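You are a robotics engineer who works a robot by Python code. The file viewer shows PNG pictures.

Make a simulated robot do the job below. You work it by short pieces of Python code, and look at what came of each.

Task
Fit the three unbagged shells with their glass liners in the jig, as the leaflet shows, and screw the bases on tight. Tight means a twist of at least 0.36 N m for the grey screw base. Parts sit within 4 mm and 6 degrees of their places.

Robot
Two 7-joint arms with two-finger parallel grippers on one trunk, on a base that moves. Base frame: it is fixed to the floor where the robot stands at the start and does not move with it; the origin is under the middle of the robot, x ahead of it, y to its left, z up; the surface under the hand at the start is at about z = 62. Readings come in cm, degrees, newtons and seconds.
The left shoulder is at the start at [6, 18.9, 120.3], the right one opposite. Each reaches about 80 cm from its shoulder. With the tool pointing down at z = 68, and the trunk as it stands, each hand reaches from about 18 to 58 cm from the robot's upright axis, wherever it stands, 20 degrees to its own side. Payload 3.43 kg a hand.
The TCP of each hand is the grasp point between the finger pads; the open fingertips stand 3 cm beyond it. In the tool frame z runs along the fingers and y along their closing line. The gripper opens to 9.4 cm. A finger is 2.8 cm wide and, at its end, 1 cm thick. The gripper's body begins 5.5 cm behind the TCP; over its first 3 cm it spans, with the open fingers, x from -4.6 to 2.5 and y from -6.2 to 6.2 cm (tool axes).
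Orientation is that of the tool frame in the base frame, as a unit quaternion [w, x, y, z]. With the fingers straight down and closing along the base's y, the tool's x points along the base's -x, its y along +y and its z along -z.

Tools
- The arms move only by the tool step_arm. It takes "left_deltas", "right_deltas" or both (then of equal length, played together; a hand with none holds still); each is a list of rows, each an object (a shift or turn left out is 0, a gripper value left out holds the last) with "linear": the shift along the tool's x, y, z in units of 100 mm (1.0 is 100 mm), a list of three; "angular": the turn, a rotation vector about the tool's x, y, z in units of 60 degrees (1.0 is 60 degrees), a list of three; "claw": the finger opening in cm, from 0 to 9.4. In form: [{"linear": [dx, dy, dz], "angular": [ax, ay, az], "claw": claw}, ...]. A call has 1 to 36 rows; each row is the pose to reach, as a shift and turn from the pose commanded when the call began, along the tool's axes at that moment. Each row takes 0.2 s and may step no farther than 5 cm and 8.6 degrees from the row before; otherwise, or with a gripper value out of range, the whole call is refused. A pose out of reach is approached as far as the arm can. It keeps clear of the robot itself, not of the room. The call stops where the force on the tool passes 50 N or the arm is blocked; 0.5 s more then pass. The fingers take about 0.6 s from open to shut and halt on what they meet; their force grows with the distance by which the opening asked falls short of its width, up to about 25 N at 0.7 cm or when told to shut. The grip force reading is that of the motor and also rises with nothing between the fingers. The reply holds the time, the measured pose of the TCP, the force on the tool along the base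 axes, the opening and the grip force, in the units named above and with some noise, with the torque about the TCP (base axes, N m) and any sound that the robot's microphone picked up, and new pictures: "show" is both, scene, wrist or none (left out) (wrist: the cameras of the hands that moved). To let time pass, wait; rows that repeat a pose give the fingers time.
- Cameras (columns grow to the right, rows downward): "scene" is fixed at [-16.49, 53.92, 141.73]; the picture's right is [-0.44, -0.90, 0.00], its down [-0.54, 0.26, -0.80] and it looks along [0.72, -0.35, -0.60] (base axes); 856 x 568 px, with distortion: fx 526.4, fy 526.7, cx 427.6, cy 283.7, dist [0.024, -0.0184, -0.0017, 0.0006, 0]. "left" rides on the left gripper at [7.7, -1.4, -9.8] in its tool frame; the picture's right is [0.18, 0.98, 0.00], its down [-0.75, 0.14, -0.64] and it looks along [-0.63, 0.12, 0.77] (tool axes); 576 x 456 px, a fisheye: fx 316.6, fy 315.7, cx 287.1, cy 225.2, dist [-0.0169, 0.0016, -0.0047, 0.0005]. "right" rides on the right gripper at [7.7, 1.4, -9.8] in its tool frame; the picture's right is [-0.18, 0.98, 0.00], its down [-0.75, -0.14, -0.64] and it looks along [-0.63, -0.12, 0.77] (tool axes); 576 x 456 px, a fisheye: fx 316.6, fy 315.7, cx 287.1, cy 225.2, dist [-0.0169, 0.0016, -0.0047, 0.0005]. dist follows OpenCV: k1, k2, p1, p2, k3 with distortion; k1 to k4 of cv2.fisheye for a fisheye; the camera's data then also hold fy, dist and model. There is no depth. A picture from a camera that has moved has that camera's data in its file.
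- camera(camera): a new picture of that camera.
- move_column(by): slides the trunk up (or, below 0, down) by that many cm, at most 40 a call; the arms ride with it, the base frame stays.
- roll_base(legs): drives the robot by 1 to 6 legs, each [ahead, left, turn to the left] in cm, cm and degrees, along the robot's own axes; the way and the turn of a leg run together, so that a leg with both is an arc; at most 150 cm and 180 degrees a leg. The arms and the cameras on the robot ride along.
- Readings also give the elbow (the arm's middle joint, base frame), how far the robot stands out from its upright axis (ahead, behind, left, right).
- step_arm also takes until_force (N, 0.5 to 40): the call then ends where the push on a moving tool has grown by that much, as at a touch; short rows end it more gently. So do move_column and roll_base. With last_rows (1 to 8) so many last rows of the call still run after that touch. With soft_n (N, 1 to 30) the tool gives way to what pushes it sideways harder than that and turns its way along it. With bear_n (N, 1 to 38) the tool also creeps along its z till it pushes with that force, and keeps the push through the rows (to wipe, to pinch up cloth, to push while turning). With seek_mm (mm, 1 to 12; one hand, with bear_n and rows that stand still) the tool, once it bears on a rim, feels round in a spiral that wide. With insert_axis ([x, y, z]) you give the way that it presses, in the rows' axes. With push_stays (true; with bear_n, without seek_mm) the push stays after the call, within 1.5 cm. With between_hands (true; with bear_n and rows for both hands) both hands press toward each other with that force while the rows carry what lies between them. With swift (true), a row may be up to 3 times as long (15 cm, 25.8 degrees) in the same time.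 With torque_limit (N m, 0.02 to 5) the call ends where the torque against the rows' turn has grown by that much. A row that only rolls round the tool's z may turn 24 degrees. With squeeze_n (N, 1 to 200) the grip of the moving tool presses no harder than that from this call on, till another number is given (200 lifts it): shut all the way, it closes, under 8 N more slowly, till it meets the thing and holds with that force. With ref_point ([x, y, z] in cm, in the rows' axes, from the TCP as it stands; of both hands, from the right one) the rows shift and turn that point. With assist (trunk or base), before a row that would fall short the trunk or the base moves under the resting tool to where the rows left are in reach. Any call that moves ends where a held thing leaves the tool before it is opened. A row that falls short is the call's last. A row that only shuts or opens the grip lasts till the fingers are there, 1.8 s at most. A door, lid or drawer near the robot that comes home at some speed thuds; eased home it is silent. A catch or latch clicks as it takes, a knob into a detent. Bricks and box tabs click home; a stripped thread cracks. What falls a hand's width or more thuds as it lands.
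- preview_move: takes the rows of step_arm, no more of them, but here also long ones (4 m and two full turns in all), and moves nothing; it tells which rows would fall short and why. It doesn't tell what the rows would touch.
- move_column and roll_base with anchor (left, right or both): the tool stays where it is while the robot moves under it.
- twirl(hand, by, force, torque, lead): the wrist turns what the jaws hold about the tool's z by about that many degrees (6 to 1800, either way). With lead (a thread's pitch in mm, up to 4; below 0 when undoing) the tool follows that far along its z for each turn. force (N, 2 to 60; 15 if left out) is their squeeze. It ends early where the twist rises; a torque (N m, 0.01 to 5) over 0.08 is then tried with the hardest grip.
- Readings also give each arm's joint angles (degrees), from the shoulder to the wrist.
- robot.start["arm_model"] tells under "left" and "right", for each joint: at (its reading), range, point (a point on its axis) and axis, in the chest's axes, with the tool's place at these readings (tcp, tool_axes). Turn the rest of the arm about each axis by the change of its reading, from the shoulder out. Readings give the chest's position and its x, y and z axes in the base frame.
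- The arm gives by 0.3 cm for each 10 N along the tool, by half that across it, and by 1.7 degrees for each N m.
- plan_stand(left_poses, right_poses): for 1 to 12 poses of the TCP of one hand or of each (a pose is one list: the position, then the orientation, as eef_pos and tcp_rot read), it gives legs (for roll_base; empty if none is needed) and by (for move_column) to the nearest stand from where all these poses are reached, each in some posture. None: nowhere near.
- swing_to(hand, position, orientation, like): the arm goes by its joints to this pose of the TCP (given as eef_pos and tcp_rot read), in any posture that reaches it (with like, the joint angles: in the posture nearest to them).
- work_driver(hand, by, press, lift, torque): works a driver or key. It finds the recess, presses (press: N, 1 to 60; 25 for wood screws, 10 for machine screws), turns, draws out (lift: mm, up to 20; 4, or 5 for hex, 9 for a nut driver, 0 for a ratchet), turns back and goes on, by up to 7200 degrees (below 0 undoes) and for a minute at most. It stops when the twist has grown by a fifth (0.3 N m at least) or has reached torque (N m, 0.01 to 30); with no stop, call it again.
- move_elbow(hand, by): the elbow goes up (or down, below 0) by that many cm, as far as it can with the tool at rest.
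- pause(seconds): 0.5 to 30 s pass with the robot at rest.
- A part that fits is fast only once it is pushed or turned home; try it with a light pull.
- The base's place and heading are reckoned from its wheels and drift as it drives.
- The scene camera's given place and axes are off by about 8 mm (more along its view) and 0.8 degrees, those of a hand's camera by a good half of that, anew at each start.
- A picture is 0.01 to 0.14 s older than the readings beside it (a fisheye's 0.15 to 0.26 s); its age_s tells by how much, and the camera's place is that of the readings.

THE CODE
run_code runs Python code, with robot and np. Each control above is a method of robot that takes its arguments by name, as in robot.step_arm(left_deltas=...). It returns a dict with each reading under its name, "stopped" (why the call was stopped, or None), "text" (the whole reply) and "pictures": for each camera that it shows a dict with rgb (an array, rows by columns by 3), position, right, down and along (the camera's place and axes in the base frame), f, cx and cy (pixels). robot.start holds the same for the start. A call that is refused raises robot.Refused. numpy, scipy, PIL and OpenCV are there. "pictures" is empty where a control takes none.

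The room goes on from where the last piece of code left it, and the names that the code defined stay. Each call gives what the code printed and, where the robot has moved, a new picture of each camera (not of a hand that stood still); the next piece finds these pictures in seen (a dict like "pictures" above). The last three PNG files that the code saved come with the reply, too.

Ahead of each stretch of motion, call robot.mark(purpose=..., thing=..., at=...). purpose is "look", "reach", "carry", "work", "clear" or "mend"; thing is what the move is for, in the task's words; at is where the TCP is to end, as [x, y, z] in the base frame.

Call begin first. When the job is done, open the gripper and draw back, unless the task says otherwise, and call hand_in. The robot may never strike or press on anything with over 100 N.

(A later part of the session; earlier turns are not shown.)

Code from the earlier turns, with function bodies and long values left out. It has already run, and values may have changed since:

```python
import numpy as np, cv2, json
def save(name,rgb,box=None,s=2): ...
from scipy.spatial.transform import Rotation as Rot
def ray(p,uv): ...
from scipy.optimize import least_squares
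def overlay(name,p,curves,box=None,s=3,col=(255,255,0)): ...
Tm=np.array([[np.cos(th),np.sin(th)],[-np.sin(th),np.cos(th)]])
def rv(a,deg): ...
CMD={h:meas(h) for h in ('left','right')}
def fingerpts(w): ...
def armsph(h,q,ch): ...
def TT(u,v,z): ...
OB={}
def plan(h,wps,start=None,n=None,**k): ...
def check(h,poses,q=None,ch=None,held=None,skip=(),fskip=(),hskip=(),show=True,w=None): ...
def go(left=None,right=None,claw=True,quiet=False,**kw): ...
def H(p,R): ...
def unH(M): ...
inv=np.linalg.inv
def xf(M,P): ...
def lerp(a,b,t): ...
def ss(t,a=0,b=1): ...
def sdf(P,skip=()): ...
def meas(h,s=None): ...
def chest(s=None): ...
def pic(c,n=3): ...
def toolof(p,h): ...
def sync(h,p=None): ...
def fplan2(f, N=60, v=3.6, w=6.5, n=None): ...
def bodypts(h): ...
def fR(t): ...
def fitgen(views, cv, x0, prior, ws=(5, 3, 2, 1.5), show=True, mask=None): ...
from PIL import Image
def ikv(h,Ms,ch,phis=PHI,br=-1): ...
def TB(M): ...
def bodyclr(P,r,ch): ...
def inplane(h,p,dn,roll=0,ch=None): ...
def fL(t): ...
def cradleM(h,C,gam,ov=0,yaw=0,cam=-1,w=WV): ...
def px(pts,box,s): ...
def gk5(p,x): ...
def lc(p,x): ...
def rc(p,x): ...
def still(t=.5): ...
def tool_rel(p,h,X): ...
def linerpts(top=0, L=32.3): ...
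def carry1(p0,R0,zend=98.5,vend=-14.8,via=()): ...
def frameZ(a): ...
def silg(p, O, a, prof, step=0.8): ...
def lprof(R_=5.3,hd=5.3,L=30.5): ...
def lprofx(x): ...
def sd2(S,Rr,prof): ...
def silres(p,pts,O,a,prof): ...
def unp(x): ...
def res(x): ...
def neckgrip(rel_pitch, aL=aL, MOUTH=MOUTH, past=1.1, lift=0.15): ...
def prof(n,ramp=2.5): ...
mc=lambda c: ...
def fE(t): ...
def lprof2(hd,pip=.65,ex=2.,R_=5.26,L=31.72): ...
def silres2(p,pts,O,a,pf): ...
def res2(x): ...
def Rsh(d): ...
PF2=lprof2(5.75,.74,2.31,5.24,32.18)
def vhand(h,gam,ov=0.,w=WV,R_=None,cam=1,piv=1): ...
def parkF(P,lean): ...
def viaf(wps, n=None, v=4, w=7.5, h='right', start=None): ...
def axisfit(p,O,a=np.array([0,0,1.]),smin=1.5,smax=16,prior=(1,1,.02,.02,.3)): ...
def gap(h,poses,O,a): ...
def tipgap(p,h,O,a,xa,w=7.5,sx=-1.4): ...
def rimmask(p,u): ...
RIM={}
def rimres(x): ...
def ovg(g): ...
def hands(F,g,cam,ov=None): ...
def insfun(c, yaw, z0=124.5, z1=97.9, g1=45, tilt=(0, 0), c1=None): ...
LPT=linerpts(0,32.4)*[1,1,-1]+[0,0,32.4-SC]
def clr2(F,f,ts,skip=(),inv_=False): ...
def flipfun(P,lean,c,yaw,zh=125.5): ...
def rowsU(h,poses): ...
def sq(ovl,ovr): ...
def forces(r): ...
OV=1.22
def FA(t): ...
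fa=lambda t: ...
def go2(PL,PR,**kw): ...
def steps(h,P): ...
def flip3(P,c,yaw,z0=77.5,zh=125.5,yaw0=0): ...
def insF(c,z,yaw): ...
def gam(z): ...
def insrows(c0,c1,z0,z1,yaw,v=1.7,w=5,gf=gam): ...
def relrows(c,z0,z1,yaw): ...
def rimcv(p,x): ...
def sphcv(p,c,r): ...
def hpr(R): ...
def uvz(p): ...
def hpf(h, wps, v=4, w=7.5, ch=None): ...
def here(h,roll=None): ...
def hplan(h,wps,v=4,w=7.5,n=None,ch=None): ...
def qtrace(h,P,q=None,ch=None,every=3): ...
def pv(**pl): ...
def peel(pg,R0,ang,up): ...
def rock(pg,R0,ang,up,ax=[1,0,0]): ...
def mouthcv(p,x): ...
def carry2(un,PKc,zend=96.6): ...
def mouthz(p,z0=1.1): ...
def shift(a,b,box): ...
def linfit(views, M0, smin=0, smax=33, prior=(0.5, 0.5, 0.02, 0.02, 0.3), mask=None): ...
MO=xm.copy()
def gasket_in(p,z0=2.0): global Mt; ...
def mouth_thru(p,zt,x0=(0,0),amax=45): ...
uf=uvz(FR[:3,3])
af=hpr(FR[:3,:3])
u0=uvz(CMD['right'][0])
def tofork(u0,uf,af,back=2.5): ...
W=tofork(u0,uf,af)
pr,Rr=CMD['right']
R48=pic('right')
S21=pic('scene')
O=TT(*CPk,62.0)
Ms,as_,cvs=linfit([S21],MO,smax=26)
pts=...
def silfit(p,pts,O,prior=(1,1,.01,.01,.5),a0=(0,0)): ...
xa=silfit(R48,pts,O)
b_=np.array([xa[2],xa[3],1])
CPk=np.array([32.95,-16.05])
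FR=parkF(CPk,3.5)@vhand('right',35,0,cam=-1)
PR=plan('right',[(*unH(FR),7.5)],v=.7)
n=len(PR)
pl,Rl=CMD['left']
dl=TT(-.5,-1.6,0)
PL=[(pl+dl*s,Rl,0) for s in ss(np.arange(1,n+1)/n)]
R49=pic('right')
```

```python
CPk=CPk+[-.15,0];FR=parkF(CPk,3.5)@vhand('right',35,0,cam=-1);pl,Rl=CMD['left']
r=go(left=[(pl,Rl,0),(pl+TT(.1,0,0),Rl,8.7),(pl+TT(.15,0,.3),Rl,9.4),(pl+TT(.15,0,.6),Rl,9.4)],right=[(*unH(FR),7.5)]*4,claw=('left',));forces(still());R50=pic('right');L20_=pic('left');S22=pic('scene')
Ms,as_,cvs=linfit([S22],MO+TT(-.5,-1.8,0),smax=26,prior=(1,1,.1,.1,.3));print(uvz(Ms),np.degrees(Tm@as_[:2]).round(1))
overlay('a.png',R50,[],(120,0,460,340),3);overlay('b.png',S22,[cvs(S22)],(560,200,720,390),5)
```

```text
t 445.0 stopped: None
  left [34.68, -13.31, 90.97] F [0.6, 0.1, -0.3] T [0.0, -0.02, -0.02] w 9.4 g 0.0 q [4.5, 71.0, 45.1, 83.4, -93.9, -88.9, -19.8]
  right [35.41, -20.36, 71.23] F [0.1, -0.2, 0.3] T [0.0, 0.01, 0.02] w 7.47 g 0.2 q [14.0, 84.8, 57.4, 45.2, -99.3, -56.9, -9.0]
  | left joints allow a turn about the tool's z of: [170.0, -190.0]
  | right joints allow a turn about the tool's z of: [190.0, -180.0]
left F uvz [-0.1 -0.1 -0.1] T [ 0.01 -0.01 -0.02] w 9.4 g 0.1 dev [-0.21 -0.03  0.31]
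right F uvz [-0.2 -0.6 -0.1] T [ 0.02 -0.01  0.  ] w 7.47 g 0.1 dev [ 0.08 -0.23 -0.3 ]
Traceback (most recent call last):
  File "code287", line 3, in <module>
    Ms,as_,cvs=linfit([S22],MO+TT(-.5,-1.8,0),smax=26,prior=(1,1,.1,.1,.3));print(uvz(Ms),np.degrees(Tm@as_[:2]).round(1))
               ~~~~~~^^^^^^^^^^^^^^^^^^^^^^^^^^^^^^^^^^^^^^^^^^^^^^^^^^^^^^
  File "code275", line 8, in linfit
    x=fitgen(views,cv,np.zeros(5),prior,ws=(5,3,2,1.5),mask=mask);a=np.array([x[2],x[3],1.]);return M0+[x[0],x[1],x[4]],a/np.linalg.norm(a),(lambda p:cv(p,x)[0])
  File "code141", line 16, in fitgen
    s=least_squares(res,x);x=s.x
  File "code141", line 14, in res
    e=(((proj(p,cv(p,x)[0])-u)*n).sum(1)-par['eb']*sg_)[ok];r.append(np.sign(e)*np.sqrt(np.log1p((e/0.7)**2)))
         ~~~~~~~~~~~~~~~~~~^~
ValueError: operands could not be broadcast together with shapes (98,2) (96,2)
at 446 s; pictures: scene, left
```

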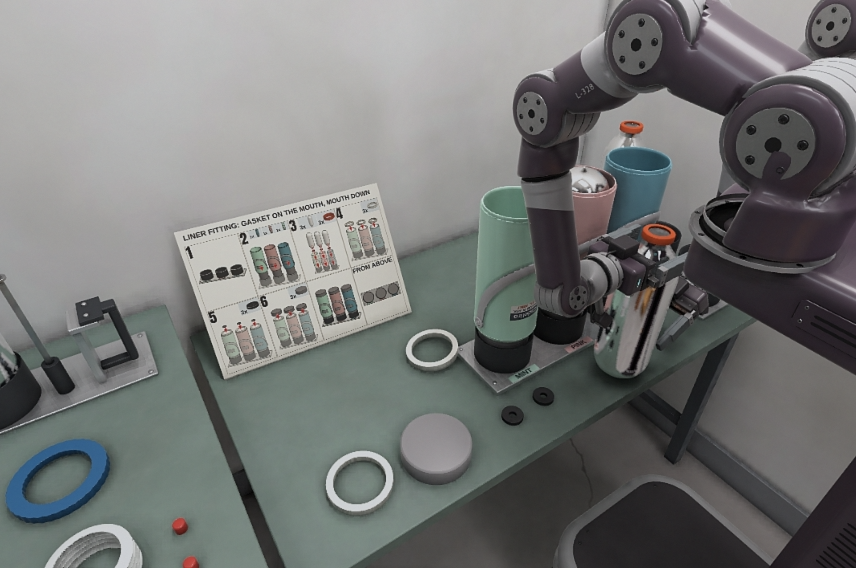

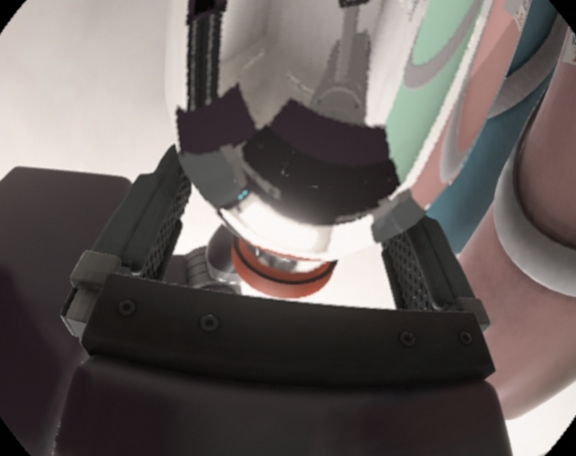

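```python
def linfit(views,M0,smin=1.0,smax=26,prior=(.5,.5,.02,.02,.3),a0=np.zeros(2),mask=None):
    m=(PF2[:,0]>smin)&(PF2[:,0]<smax);keep={}
    def cv(p,x):
        a=np.r_[a0+x[2:4],1.];a/=np.linalg.norm(a);X,T=silg(p,M0+[x[0],x[1],x[4]]-a*32.18,a,PF2[m],.5);k=keep.setdefault(id(p),np.abs(T).sum(1)>0);T=np.where(np.abs(T).sum(1,keepdims=True)>0,T,[1.,0,0]);return X[k],T[k]
    x=fitgen(views,cv,np.zeros(5),prior,ws=(5,3,2,1.5),mask=mask);a=np.r_[a0+x[2:4],1.];return M0+[x[0],x[1],x[4]],a/np.linalg.norm(a),(lambda p:cv(p,x)[0])
Ms,as_,cvs=linfit([S22],MO+TT(-.5,-2,0),prior=(1,1,.03,.03,.3),a0=TT(0,-.06,0)[:2]);print(uvz(Ms),np.degrees(Tm@as_[:2]).round(1))
sync('left');FL=parkF(CPk,3.5)@vhand('left',35,0,cam=-1);uf=uvz(FL[:3,3]);af=hpr(FL[:3,:3]);print(uf,af.round(1))
def leftfork(uf,af,back=1.0):
    u0=uvz(CMD['left'][0]);return [here('left',0),((u0[0],-11,u0[2]+.2),0,-83.5,1,0,9.4),((32.9,-6.8,86),0,-83.5,14,0,8.6),((uf[0],uf[1]+2.2,77),0,-83.5,31,0,7.6),((uf[0],uf[1]+back,uf[2]),0,af[0],af[1],0,7.5)]
PL=hplan('left',leftfork(uf,af),v=3.4,w=6);aL_=parkF(CPk,3.5)[:3,2];print(gap('left',PL,TT(*CPk,62),aL_));check('left',PL,skip=('linP',));print(steps('left',PL))
robot.mark(purpose='reach',thing='glass liner 2',at=[float(a) for a in FL[:3,3]])
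r=go(left=PL);forces(still());L21_=pic('left');print(chest()[0])
O=TT(*CPk,62.0);xa=axisfit(L21_,O,aL_);print(uvz(O+[xa[0],xa[1],xa[4]]),np.degrees(Tm@xa[2:4]).round(1),tipgap(L21_,'left',O,aL_,xa))
b_=aL_+[xa[2],xa[3],0];overlay('a.png',L21_,[silg(L21_,O+[xa[0],xa[1],xa[4]],b_/np.linalg.norm(b_),PF2,.5)[0]],(120,0,460,340),3)
```

```text
fit [ 0.23  0.09 -0.    0.04 -0.1 ] cost 0.39 87
[ 33.37 -18.07  93.64] [ 0.1 -1.4]
[32.8  -9.74 72.38] [-83.5  38.5  -0. ]
[0.5 0.6 1.9 2.9 3.5 3.1 2.7 2.2 1.6 1.  0.7]
left n 11 ikerr 0.02 qend [ 13.  83.  44.  67. -91. -50. -19.] qmin [   7.   70.   43.   67. -113.  -88.  -19.] qmax [ 26.  83.  45.  83. -91. -50. -14.] 
    [(('body', 'mintJ'), (2.6, 3)), (('fing', 'mintJ'), (2.8, 4)), (('fing', 'pinkJ'), (3.0, 0)), (('arm', 'mintJ'), (3.6, 0)), (('body', 'pinkJ'), (4.0, 0))]
(np.float64(5.5), np.float64(3.1))
t 448.3 stopped: None
  left [33.97, -5.2, 72.4] F [-0.3, 0.4, -0.1] T [-0.03, 0.02, 0.02] w 7.49 g 0.1 q [13.5, 82.8, 44.1, 67.5, -92.3, -49.9, -18.4]
  | left joints allow a turn about the tool's z of: [180.0, -200.0]
left F uvz [ 0.2 -0.1  0.1] T [-0.   -0.01  0.02] w 7.49 g 0.0 dev [0.12 0.16 0.03]
right F uvz [-0.   0.4  0.2] T [-0.   -0.04 -0.01] w 7.47 g 0.1 dev [ 0.08 -0.21 -0.31]
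[  6.78618366 -15.99966429 122.63      ]
fit [ 0.15 -0.6   0.01  0.01 -0.25] cost 0.31 53
[ 32.89 -16.66  61.75] [0.4 0.7] (array([9.76, 9.71]), array([1.1 , 1.05]))
at 449 s; pictures: scene, left, a.png
```

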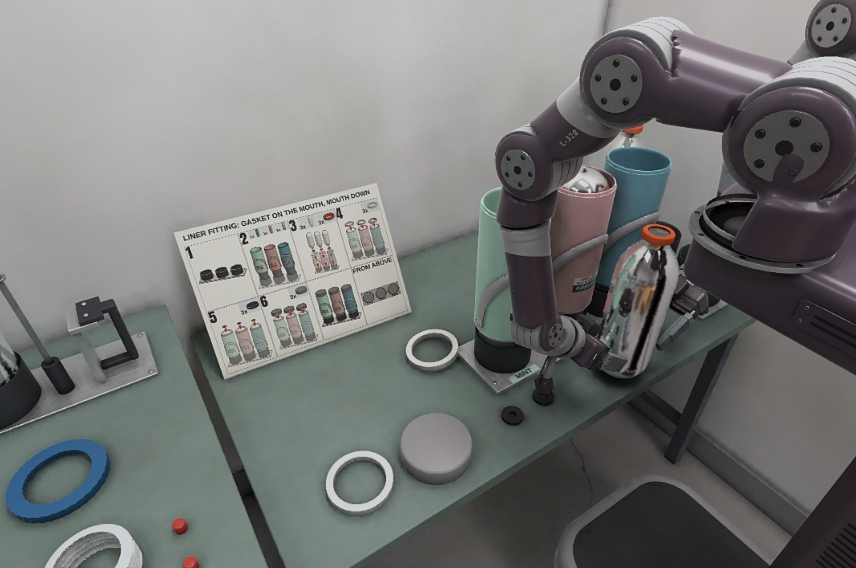

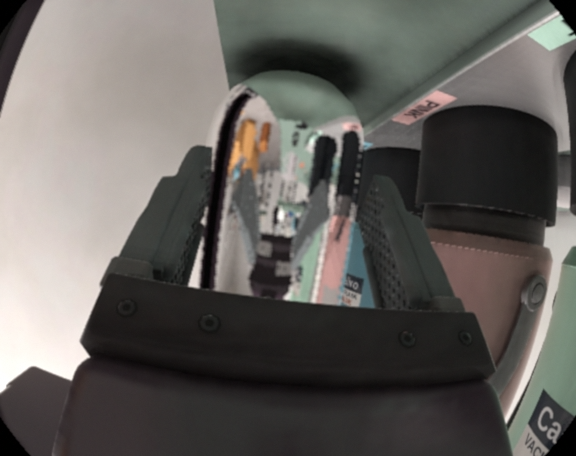

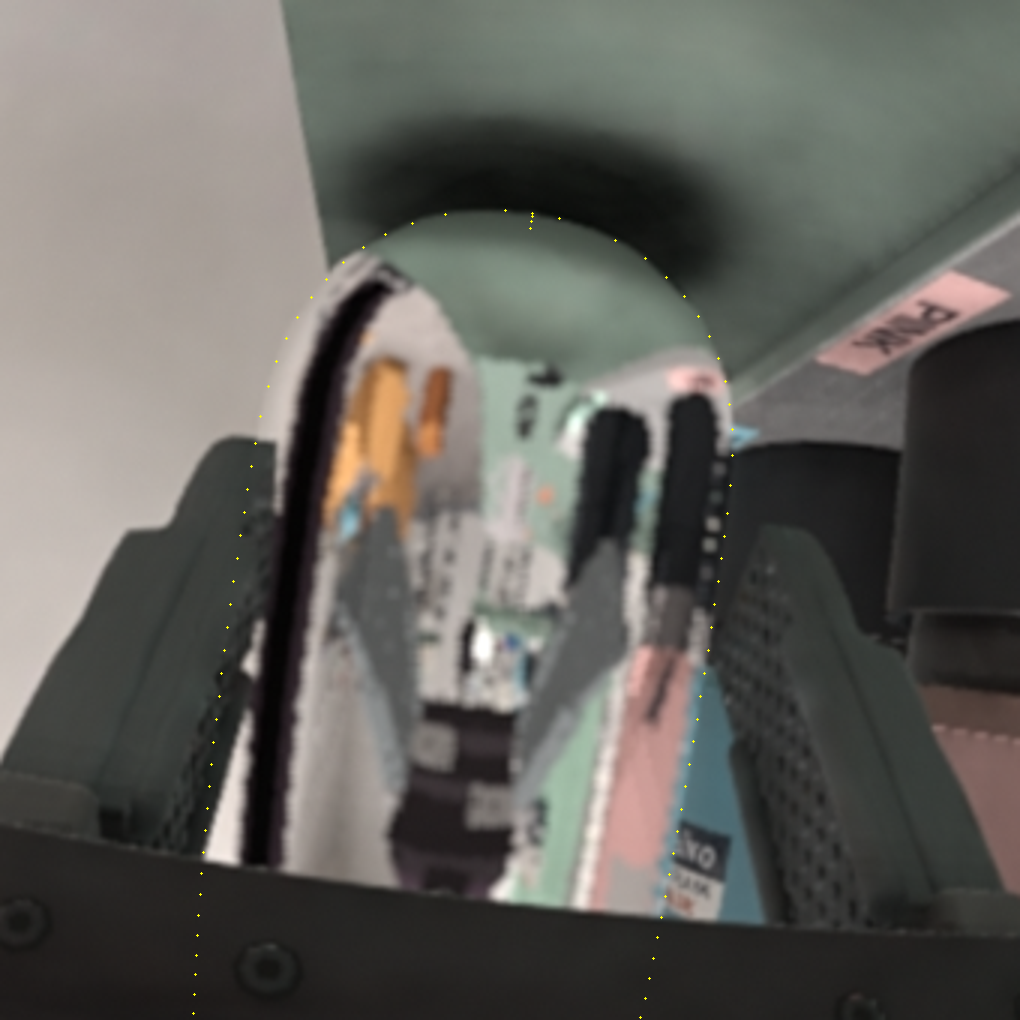

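```python
OB.pop('linP',None)
def liftF(P,z1=77.5):
    F0=parkF(P,3.5);c0=uvz(F0[:3,3]);c0=np.r_[Tm@F0[:2,3],F0[2,3]]
    def F(t): return TB(H(np.r_[lerp(c0[:2],P,ss(t,.1,.8)),lerp(c0[2],z1,t)],rv([1,0,0],3.5*(1-ss(t,.1,.8)))))
    return F,(lambda t:hands(F(t),35*(1-float(np.clip((t-.15)/.85,0,1))),-1))
Fl,fl=liftF(CPk);PLf,PRf=fplan2(fl,v=1.5,w=5);print(len(PLf))
RU={k:Tm@v for k,v in RIM.items()};print(RU)
def whole(c,yaw,zh=125.5):
    F,f=flip3(CPk,c,yaw,zh=zh);a=fplan2(f,v=4.4,w=8,n=36);b=insrows(c,c,zh,97.8,yaw);return F,f,a,b
import itertools
for nm,yaws in (('mint',(8,15,22,30)),('blue',(-8,-15,-22,-30))):
    for yaw in yaws:
        F,f,a,b=whole(RU[nm]+[-.1,.15],yaw)
        rr={h+'_deltas':rowsU(h,[l[0],l[len(l)//2],l[-1]]+list(x[1::2])+list(y[2::3])+[y[-1]]) for h,l,x,y in zip(('left','right'),(PLf,PRf),a,b)}
        print(nm,yaw,len(rr['left_deltas']),robot.preview_move(**rr)['text'][:420])
```

```text
11
{'mint': array([48.81050025, -0.06014122]), 'pink': array([ 48.87779074, -15.14032496]), 'blue': array([ 48.89538206, -30.28712407])}
mint 8 29 every row is in reach
mint 15 29 every row is in reach
mint 22 29 every row is in reach
mint 30 29 every row is in reach
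blue -8 29 every row is in reach
blue -15 29 every row is in reach
blue -22 29 every row is in reach
blue -30 29 every row is in reach
at 449 s; pictures: scene
```

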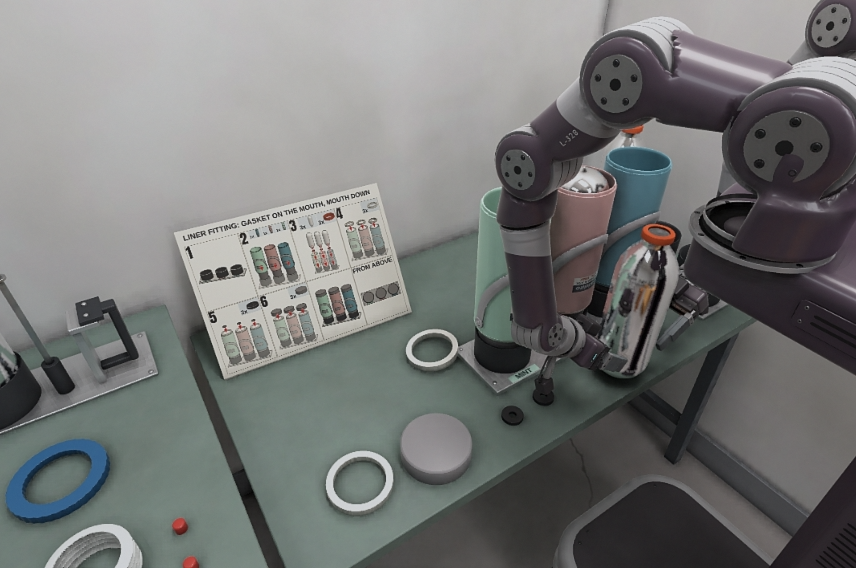

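```python
print(LPT.min(0),LPT.max(0))
def evalflip(nm,yaw,zh=125.5,ch=None,P=None):
    ch=ch or chest();F,f,a,b=whole(RU[nm]+[-.1,.15],yaw,zh);out=[];SP={}
    for h,l,x,y in zip(('left','right'),(PLf,PRf),a,b):
        seq=list(x)+list(y);m,Q,W=ikv(h,[H(p,R) for p,R,c in seq],ch);mm=m.max(1);i=mm.argmin();k=m.argmax(1)
        print('  ',h,'min margin %.0f at %d'%(mm[i],i),Q[i,k[i]].round(0),'end',Q[-1,k[-1]].round(0),'hover',Q[35,k[35]].round(0))
        best={};B=bodypts(h);SP[h]=[]
        for j,(p,R,c) in enumerate(seq):
            S=armsph(h,Q[j,k[j]],ch);SP[h].append(S)
            for n_,P_,r_ in (('arm',S[:,:3],S[:,3]),('body',B@R.T+p,0),('fing',fingerpts(7.5)@R.T+p,0)):
                for o,d in sdf(P_,(nm+'J',) if n_=='fing' else ()).items(): best[n_,o]=min(best.get((n_,o),(99,)),(round(float((d-r_).min()),1),j))
        print('      ',sorted(best.items(),key=lambda a:a[1])[:4])
    worst={}
    for j,(p,R,c) in enumerate(a[0]):
        Fm=H(p,R)@inv(vhand('left',0,OV,cam=-1));X=xf(Fm,LPT)
        for o,d in sdf(X).items(): worst[o]=min(worst.get(o,(99,)),(round(float(d.min()),1),j))
        worst['robot']=min(worst.get('robot',(99,)),(round(float(bodyclr(X,0,ch).min()),1),j))
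        for h in SP: worst[h]=min(worst.get(h,(99,)),(round(float((np.linalg.norm(X[:,None]-SP[h][j][None,:,:3],axis=2)-SP[h][j][:,3]).min()),1),j))
    print('   liner',sorted(worst.items(),key=lambda a:a[1])[:5],'steps',[np.degrees((Rot.from_matrix([q[1] for q in x[1:]])*Rot.from_matrix([q[1] for q in x[:-1]]).inv()).magnitude()).max().round(1) for x in a],[np.linalg.norm(np.diff([q[0] for q in x],axis=0),axis=1).max().round(1) for x in a])
for nm,yaws in (('pink',(2,)),('mint',(10,20,30)),('blue',(-10,-20,-30))):
    for yaw in yaws: print(nm,yaw);evalflip(nm,yaw)
```

```text
[-5.36 -5.36 -8.  ] [ 5.36  5.36 24.4 ]
pink 2
   left min margin 17 at 5 [  19.   44.   78.   65. -109.  -88.   -6.] end [   5.   17.   65.   68. -118.  -53. -142.] hover [  13.   24.   20.  101.  -99.  -96. -147.]
       [(('fing', 'pinkD'), (0.6, 56)), (('fing', 'mintJ'), (2.5, 56)), (('body', 'mintJ'), (2.7, 0)), (('arm', 'mintJ'), (4.8, 0))]
   right min margin 16 at 5 [  16.   43.   79.   64. -106.  -88.   -6.] end [  -1.   22.   58.   69. -118.  -53. -141.] hover [   8.   32.    8.  106.  -98.  -95. -146.]
       [(('fing', 'pinkD'), (0.4, 56)), (('body', 'blueJ'), (2.7, 0)), (('fing', 'blueJ'), (3.0, 56)), (('arm', 'blueJ'), (5.1, 0))]
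   liner [('pinkD', (0.1, 33)), ('pinkJ', (2.9, 32)), ('robot', (5.7, 20)), ('mintJ', (6.5, 35)), ('cupP', (6.6, 0))] steps [np.float64(6.6), np.float64(6.6)] [np.float64(3.6), np.float64(3.6)]
mint 10
   left min margin 10 at 30 [  35.   25.   27.   90. -110. -105. -118.] end [  27.   17.   69.   59. -130.  -62. -143.] hover [  35.   27.   21.   93. -110. -105. -145.]
       [(('body', 'mintJ'), (2.7, 0)), (('fing', 'pinkJ'), (4.3, 0)), (('arm', 'mintJ'), (4.8, 0)), (('body', 'table'), (5.8, 0))]
   right min margin 16 at 5 [  16.   43.   79.   64. -106.  -88.   -6.] end [ -21.   34.   50.   58. -115.  -50. -128.] hover [ -13.   13.   63.   50.  -88.  -87. -126.]
       [(('body', 'pinkD'), (0.3, 56)), (('body', 'blueJ'), (2.7, 0)), (('fing', 'pinkJ'), (2.7, 56)), (('body', 'pinkJ'), (3.0, 56))]
   liner [('mintJ', (2.7, 32)), ('pinkJ', (3.7, 0)), ('left', (3.7, 17)), ('robot', (5.6, 21)), ('pinkD', (6.2, 8))] steps [np.float64(6.6), np.float64(6.6)] [np.float64(3.6), np.float64(3.6)]
mint 20
   left min margin 14 at 23 [  36.   27.   25.   98. -109. -101.  -79.] end [  29.   15.   64.   75. -120.  -54. -148.] hover [  37.   30.    6.  114. -105.  -99. -151.]
       [(('body', 'mintJ'), (2.7, 0)), (('fing', 'pinkJ'), (4.3, 0)), (('arm', 'mintJ'), (4.8, 0)), (('body', 'table'), (5.8, 0))]
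   right min margin 16 at 5 [  16.   42.   79.   64. -106.  -88.   -6.] end [ -20.   44.   39.   55. -124.  -58. -128.] hover [ -14.   38.   21.   71.  -94.  -95. -130.]
       [(('body', 'pinkD'), (0.6, 56)), (('fing', 'pinkJ'), (2.1, 56)), (('body', 'blueJ'), (2.7, 0)), (('fing', 'pinkD'), (2.7, 56))]
   liner [('mintJ', (2.7, 32)), ('pinkJ', (3.7, 0)), ('left', (5.2, 16)), ('robot', (5.9, 21)), ('pinkD', (6.2, 8))] steps [np.float64(6.6), np.float64(6.6)] [np.float64(3.6), np.float64(3.6)]
mint 30
   left min margin 14 at 46 [  39.   10.   77.   71. -101.  -88. -158.] end [  29.    8.   69.   81. -110.  -49. -150.] hover [  39.    7.   38.  105.  -98.  -95. -150.]
       [(('body', 'mintJ'), (2.7, 0)), (('fing', 'pinkJ'), (4.3, 0)), (('arm', 'mintJ'), (4.8, 0)), (('body', 'table'), (5.8, 0))]
   right min margin 12 at 37 [ -15.   48.   24.   51.  -98. -103. -123.] end [ -21.   57.   22.   56. -130.  -66. -129.] hover [ -15.   50.   14.   58.  -98. -103. -123.]
       [(('fing', 'pinkJ'), (1.5, 56)), (('body', 'pinkD'), (1.6, 56)), (('fing', 'pinkD'), (2.2, 56)), (('body', 'blueJ'), (2.7, 0))]
   liner [('mintJ', (2.7, 32)), ('pinkJ', (3.7, 0)), ('pinkD', (6.2, 8)), ('robot', (6.4, 20)), ('left', (6.5, 15))] steps [np.float64(6.7), np.float64(6.7)] [np.float64(3.7), np.float64(3.7)]
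blue -10
   left min margin 17 at 5 [  19.   43.   78.   65. -109.  -88.   -6.] end [ -17.   30.   56.   56. -118.  -53. -130.] hover [  -9.   29.   25.   85.  -91.  -91. -138.]
       [(('body', 'pinkD'), (0.2, 56)), (('fing', 'pinkJ'), (2.1, 56)), (('body', 'mintJ'), (2.7, 0)), (('body', 'pinkJ'), (3.0, 56))]
   right min margin 13 at 25 [  31.   27.   26.   93. -109. -102.  -89.] end [  23.   17.   65.   68. -125.  -58. -145.] hover [  31.   31.   11.  105. -108. -102. -148.]
       [(('body', 'blueJ'), (2.7, 0)), (('arm', 'wallR'), (3.8, 25)), (('fing', 'pinkJ'), (4.7, 0)), (('arm', 'blueJ'), (5.1, 0))]
   liner [('blueJ', (2.7, 32)), ('pinkJ', (3.7, 0)), ('right', (5.6, 18)), ('robot', (5.7, 21)), ('pinkD', (6.4, 8))] steps [np.float64(6.6), np.float64(6.6)] [np.float64(3.6), np.float64(3.6)]
blue -20
   left min margin 17 at 32 [ -10.   34.   28.   68.  -97.  -98. -117.] end [ -16.   40.   46.   52. -126.  -60. -130.] hover [ -10.   35.   27.   69.  -97.  -98. -131.]
       [(('body', 'pinkD'), (0.4, 56)), (('fing', 'pinkJ'), (1.6, 56)), (('fing', 'pinkD'), (2.5, 56)), (('body', 'mintJ'), (2.7, 0))]
   right min margin 16 at 5 [  16.   42.   79.   64. -106.  -88.   -6.] end [  24.   10.   70.   74. -116.  -52. -146.] hover [  33.   19.   23.  108. -101.  -96. -151.]
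       [(('body', 'blueJ'), (2.7, 0)), (('arm', 'wallR'), (4.6, 24)), (('fing', 'pinkJ'), (4.7, 0)), (('arm', 'blueJ'), (5.1, 0))]
   liner [('blueJ', (2.7, 32)), ('pinkJ', (3.7, 0)), ('robot', (6.0, 21)), ('pinkD', (6.4, 8)), ('cupP', (6.6, 0))] steps [np.float64(6.6), np.float64(6.6)] [np.float64(3.6), np.float64(3.6)]
blue -30
   left min margin 9 at 32 [ -11.   45.   23.   54. -100. -106. -110.] end [ -17.   51.   32.   51. -132.  -68. -131.] hover [ -11.   45.   22.   55. -100. -106. -124.]
       [(('fing', 'pinkJ'), (1.1, 56)), (('body', 'pinkD'), (1.6, 56)), (('fing', 'pinkD'), (2.0, 56)), (('body', 'mintJ'), (2.7, 0))]
   right min margin 10 at 45 [  34.   10.   77.   75.  -94.  -90. -162.] end [  23.    3.   74.   81. -105.  -47. -149.] hover [  34.    0.   45.  105.  -94.  -92. -150.]
       [(('body', 'blueJ'), (2.7, 0)), (('fing', 'pinkJ'), (4.7, 0)), (('arm', 'blueJ'), (5.1, 0)), (('arm', 'rack1'), (5.6, 0))]
   liner [('blueJ', (2.7, 32)), ('pinkJ', (3.7, 0)), ('pinkD', (6.4, 8)), ('robot', (6.5, 20)), ('cupP', (6.6, 0))] steps [np.float64(6.7), np.float64(6.7)] [np.float64(3.7), np.float64(3.7)]
at 449 s; pictures: none, as the robot has not moved
```

```python
CPk=CPk+[0,-.1];F0_=parkF(CPk,3.5)
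A=[hands(F0_,35,-1,o) for o in (-.4,.1,.35)];B=[hands(F0_,35,-1,o) for o in (.45,.75,1.0,ovg(35),ovg(35))]
PL=[a[0] for a in A]+[a[0] for a in B];PR=[(*CMD['right'],7.5)]*3+[a[1] for a in B]
r=go2(PL,PR);forces(still());R51=pic('right');L22_=pic('left')
save('a.png',np.hstack([L22_['rgb'][:340,120:460],R51['rgb'][:340,120:460]]),None,2.6)
```

```text
t 450.7 stopped: None
  left [34.37, -6.95, 72.27] F [-2.0, 24.0, -0.7] T [0.16, 0.02, 0.0] w 7.87 g 12.5 q [8.9, 81.9, 45.4, 67.6, -86.7, -50.3, -19.3]
  right [35.62, -19.9, 71.47] F [1.4, -23.1, 0.5] T [-0.24, -0.02, 0.07] w 7.86 g 12.7 q [12.8, 83.9, 57.8, 45.6, -98.0, -56.5, -9.1]
  | left joints allow a turn about the tool's z of: [180.0, -200.0]
  | right joints allow a turn about the tool's z of: [190.0, -180.0]
left F uvz [ 0.9 23.8  0.5] T [ 0.15 -0.02  0.  ] w 7.87 g 12.4 dev [ 0.34  0.59 -0.04]
right F uvz [ -1.3 -24.3  -0.2] T [-0.21 -0.01  0.1 ] w 7.86 g 13.3 dev [ 0.34 -0.79 -0.13]
at 451 s; pictures: scene, right, left, a.png
```

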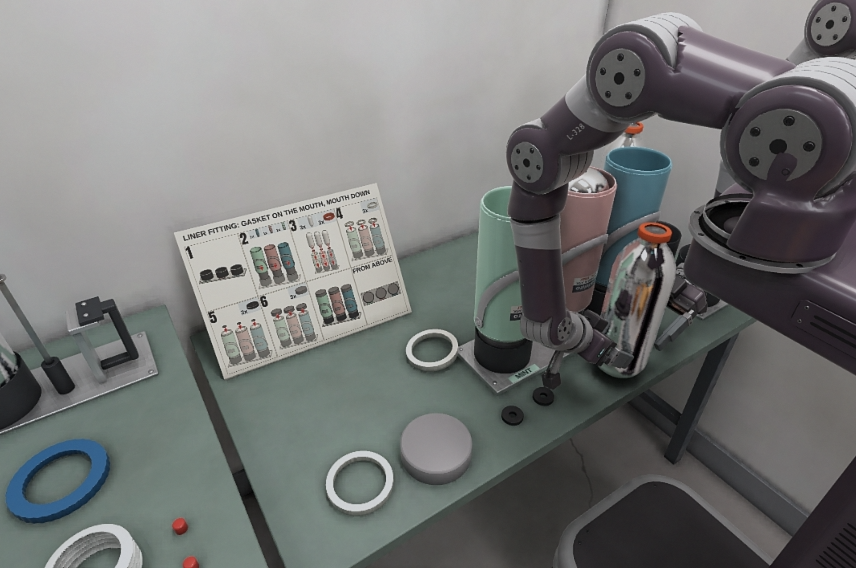

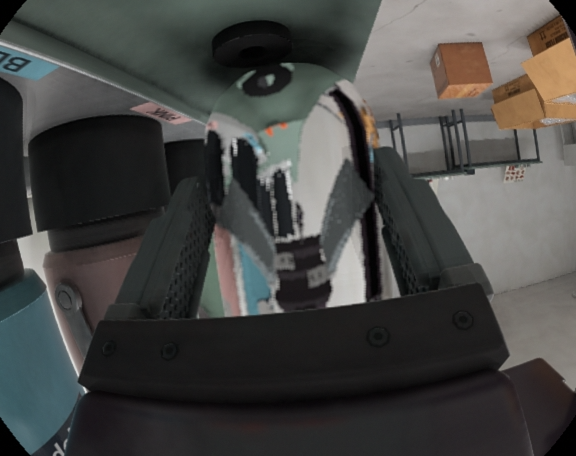

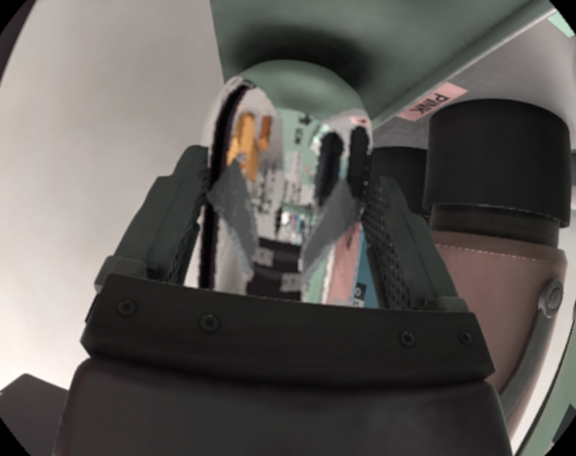

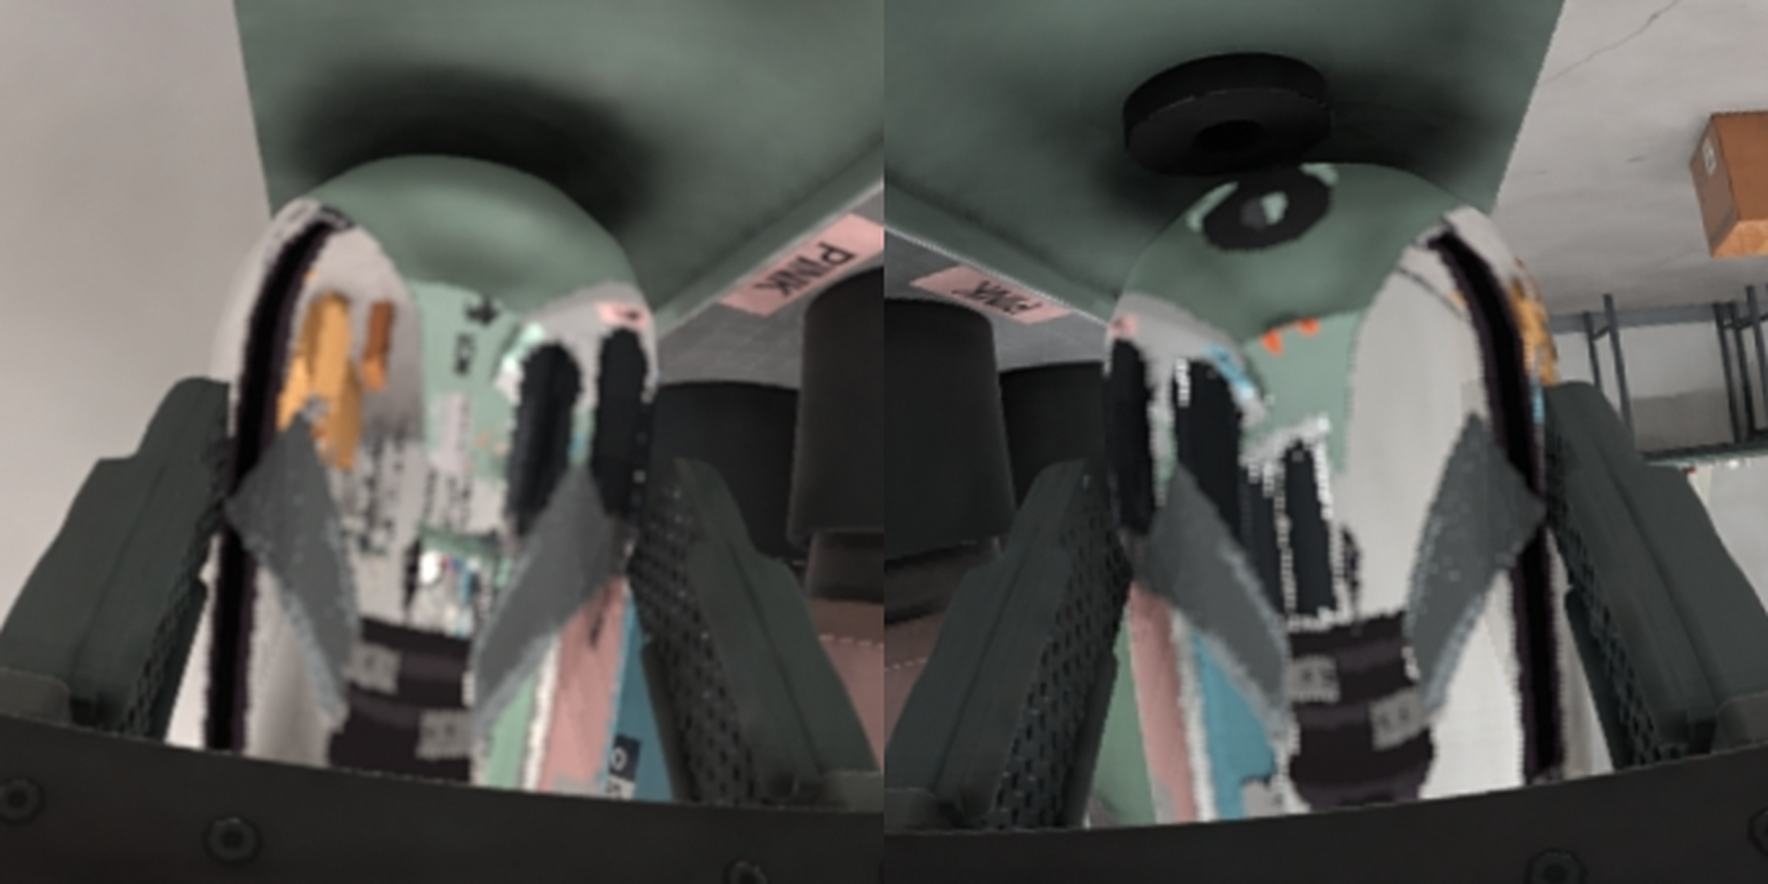

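```python
Fl,fl=liftF(CPk);PLf,PRf=fplan2(fl,v=1.5,w=5);print(steps('left',PLf),steps('right',PRf))
cM=RU['mint']+[-.1,.15];YAW=23
robot.mark(purpose='carry',thing='glass liner 2',at=[float(a) for a in hands(insF(cM,97.8,YAW),45,1)[1][0]])
r=go2(PLf,PRf);forces(still());R52=pic('right');L23_=pic('left');S23=pic('scene');print(chest()[0])
O=TT(*CPk,77.5-8);az=np.array([0,0,1.]);im=[]
for p,h in ((L23_,'left'),(R52,'right')):
    xa=axisfit(p,O,az);print(h,uvz(O+[xa[0],xa[1],xa[4]]),np.degrees(Tm@xa[2:4]).round(1),tipgap(p,h,O,az,xa,7.87),tipgap(p,h,O,az,xa,7.87,1.4))
    b_=az+[xa[2],xa[3],0];overlay('a.png',p,[silg(p,O+[xa[0],xa[1],xa[4]],b_/np.linalg.norm(b_),PF2,.5)[0]],(120,0,460,340),2.6);im.append(np.array(Image.open('a.png')))
save('a.png',np.hstack(im),None,1)
Ms,as_,cvs=linfit([S23],O+[0,0,32.18],prior=(1,1,.03,.03,.3));print(uvz(Ms),np.degrees(Tm@as_[:2]).round(1))
```

```text
(np.float64(4.7), np.float64(0.8)) (np.float64(4.6), np.float64(0.8))
t 454.0 stopped: None
  left [34.39, -6.39, 77.34] F [-1.5, 25.6, -5.2] T [0.34, -0.24, 0.29] w 7.78 g 12.0 q [21.1, 104.0, 31.7, 51.9, -110.5, -86.8, -7.8]
  right [35.61, -19.15, 77.23] F [1.8, -26.0, -0.4] T [-0.04, 0.24, -0.14] w 7.79 g 10.8 q [18.4, 100.3, 45.6, 37.4, -108.3, -88.6, -3.1]
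  | left joints allow a turn about the tool's z of: [180.0, -180.0]
  | right joints allow a turn about the tool's z of: [180.0, -180.0]
left F uvz [ 1.6 26.3 -4.4] T [ 0.34 -0.29  0.22] w 7.77 g 11.2 dev [ 0.42  0.91 -0.15]
right F uvz [ -1.4 -25.5  -0.2] T [ 0.01  0.26 -0.11] w 7.79 g 11.2 dev [ 0.41 -1.01 -0.27]
[  6.79601717 -15.98950052 122.63      ]
fit [ 0.11  0.4  -0.01 -0.    0.23] cost 0.28 28
left [ 32.96 -15.77  69.73] [-0.5 -0.2] (array([9.07, 9.06]), array([-0.03, -0.6 ])) (array([6.27, 6.26]), array([-0.01, -0.59]))
fit [-0.03 -0.09  0.01 -0.01  0.07] cost 0.50 23
right [ 32.76 -16.24  69.57] [ 0.5 -0.6] (array([8.92, 8.97]), array([-0.27,  0.28])) (array([6.12, 6.17]), array([-0.25,  0.33]))
fit [-0.23 -0.94 -0.03 -0.04 -0.14] cost 0.47 90
[ 32.46 -17.06 101.54] [-2.1 -2. ]
at 454 s; pictures: scene, right, left, a.png
```

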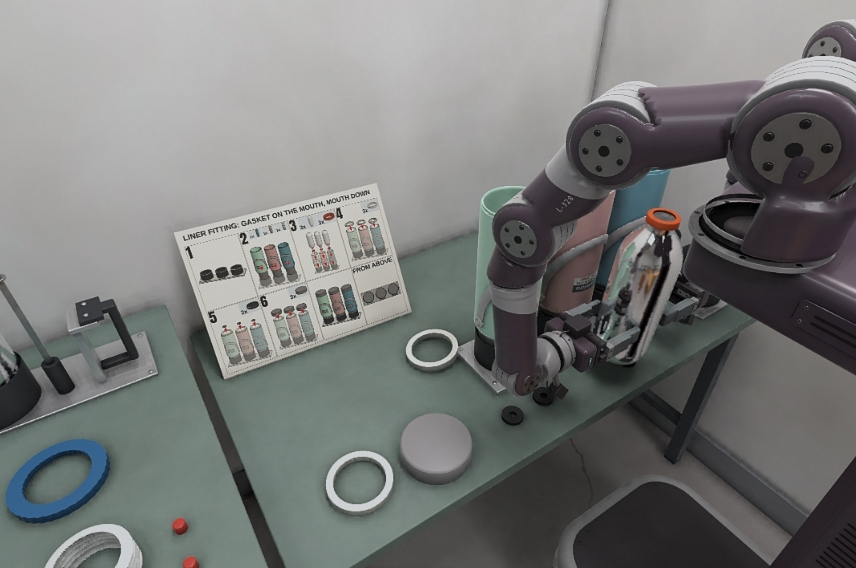

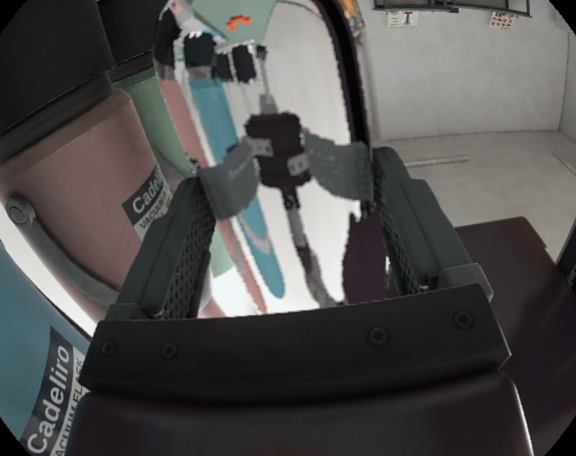

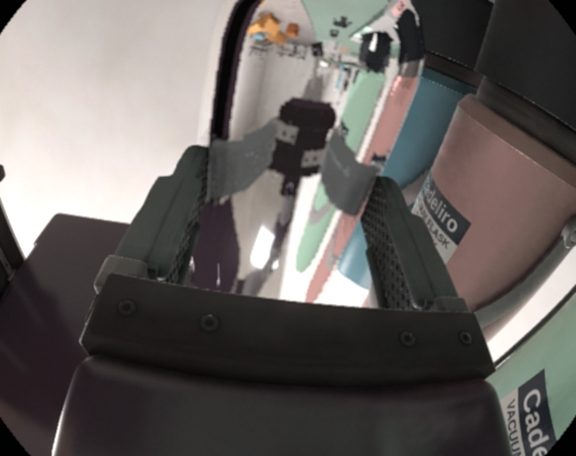

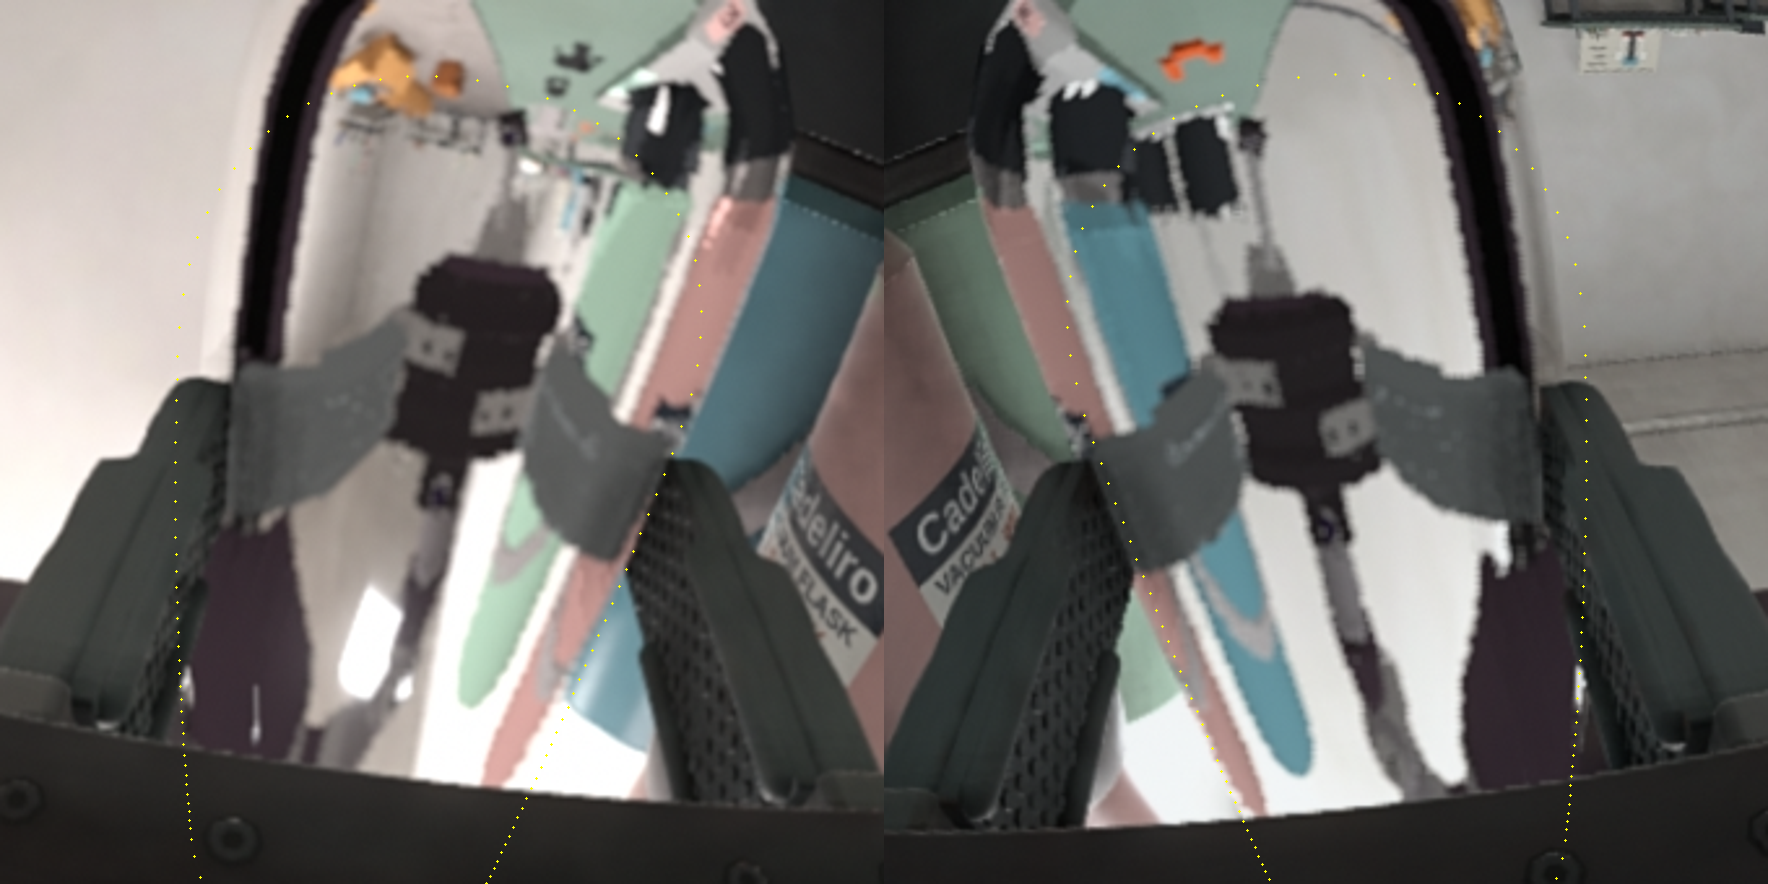

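```python
ptsL=px([(800,140),(790,60),(765,10),(775,215),(735,330),(690,440),(238,100),(252,30),(218,250),(202,370)],(120,0),2.6)
ptsR=px([(975,130),(985,50),(1005,5),(990,220),(1030,330),(1070,430),(1520,70),(1500,10),(1550,220),(1565,370)],(120-884/2.6,0),2.6)
def silfit2(views,O,prior=(1,1,.1,.1,3),a0=(0,0)):
    ds=[(p,ray(p,pts)) for p,pts in views]
    def res(x):
        a=np.array([x[2],x[3],1.]);a/=np.linalg.norm(a);o=O+[x[0],x[1],x[4]];out=[]
        for p,d in ds:
            D=np.linalg.norm(p['position']-o);t=np.arange(max(3,D-35),D+20,.03);X=p['position']-o+d[:,None]*t[None,:,None];s=X@a;r=np.linalg.norm(X-s[...,None]*a,axis=2)
            g=np.where(s<5.99,np.hypot(r,s-5.99)-5.24,np.where(s>32.2,9,r-np.where(s<7,5.24,np.interp(s,PF2[:,0],PF2[:,1]))));out.append(g.min(1)/.06)
        return np.r_[np.concatenate(out),(x-[0,0,*a0,0])/np.array(prior)]
    s=least_squares(res,np.r_[0.01,0.01,a0[0]+.001,a0[1]+.001,.01],loss='soft_l1',x_scale=prior);print('res',(s.fun[:-5]*.06).round(2));x=s.x;a=np.array([x[2],x[3],1.]);return O+[x[0],x[1],x[4]],a/np.linalg.norm(a)
for V in ([(L23_,ptsL)],[(R52,ptsR)],[(L23_,ptsL),(R52,ptsR)]):
    Of,af_=silfit2(V,TT(*CPk,66.5));print(uvz(Of),np.degrees(Tm@af_[:2]).round(1),uvz(Of+af_*32.6))
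overlay('b.png',S23,[silg(S23,Of,af_,PF2,.5)[0]],(560,180,720,390),5)
im=[]
for p in (L23_,R52):
    overlay('a.png',p,[silg(p,Of,af_,PF2,.5)[0]],(120,0,460,340),2.6);im.append(np.array(Image.open('a.png')))
save('a.png',np.hstack(im),None,1)
for h in CMD: print(h,uvz(meas(h)[0]),hpr(meas(h)[1]).round(1),hpr(CMD[h][1]).round(1))
```

```text
res [ 0.08  0.04 -0.06 -0.06  0.   -0.   -0.01  0.02 -0.04  0.03]
[ 33.85 -16.34  65.02] [-2.4  0.5] [ 32.49 -16.04  97.59]
res [-0.05  0.01  0.01  0.    0.01  0.   -0.03 -0.01  0.06 -0.01]
[ 33.76 -15.6   65.04] [-2.6 -3. ] [ 32.26 -17.31  97.56]
res [ 0.06  0.04 -0.04 -0.1  -0.    0.04 -0.15 -0.11 -0.15 -0.06 -0.08  0.
  0.02 -0.05 -0.04 -0.04 -0.01  0.02  0.1   0.06]
[ 33.74 -15.79  65.11] [-2.3 -1.9] [ 32.45 -16.86  97.66]
left [33.22 -9.79 77.35] [-83.3   0.4   0.5] [-83.5   0.   -0. ]
right [ 33.21 -22.61  77.23] [96.4  0.4  0.2] [96.5  0.  -0. ]
at 454 s; pictures: b.png, a.png
```

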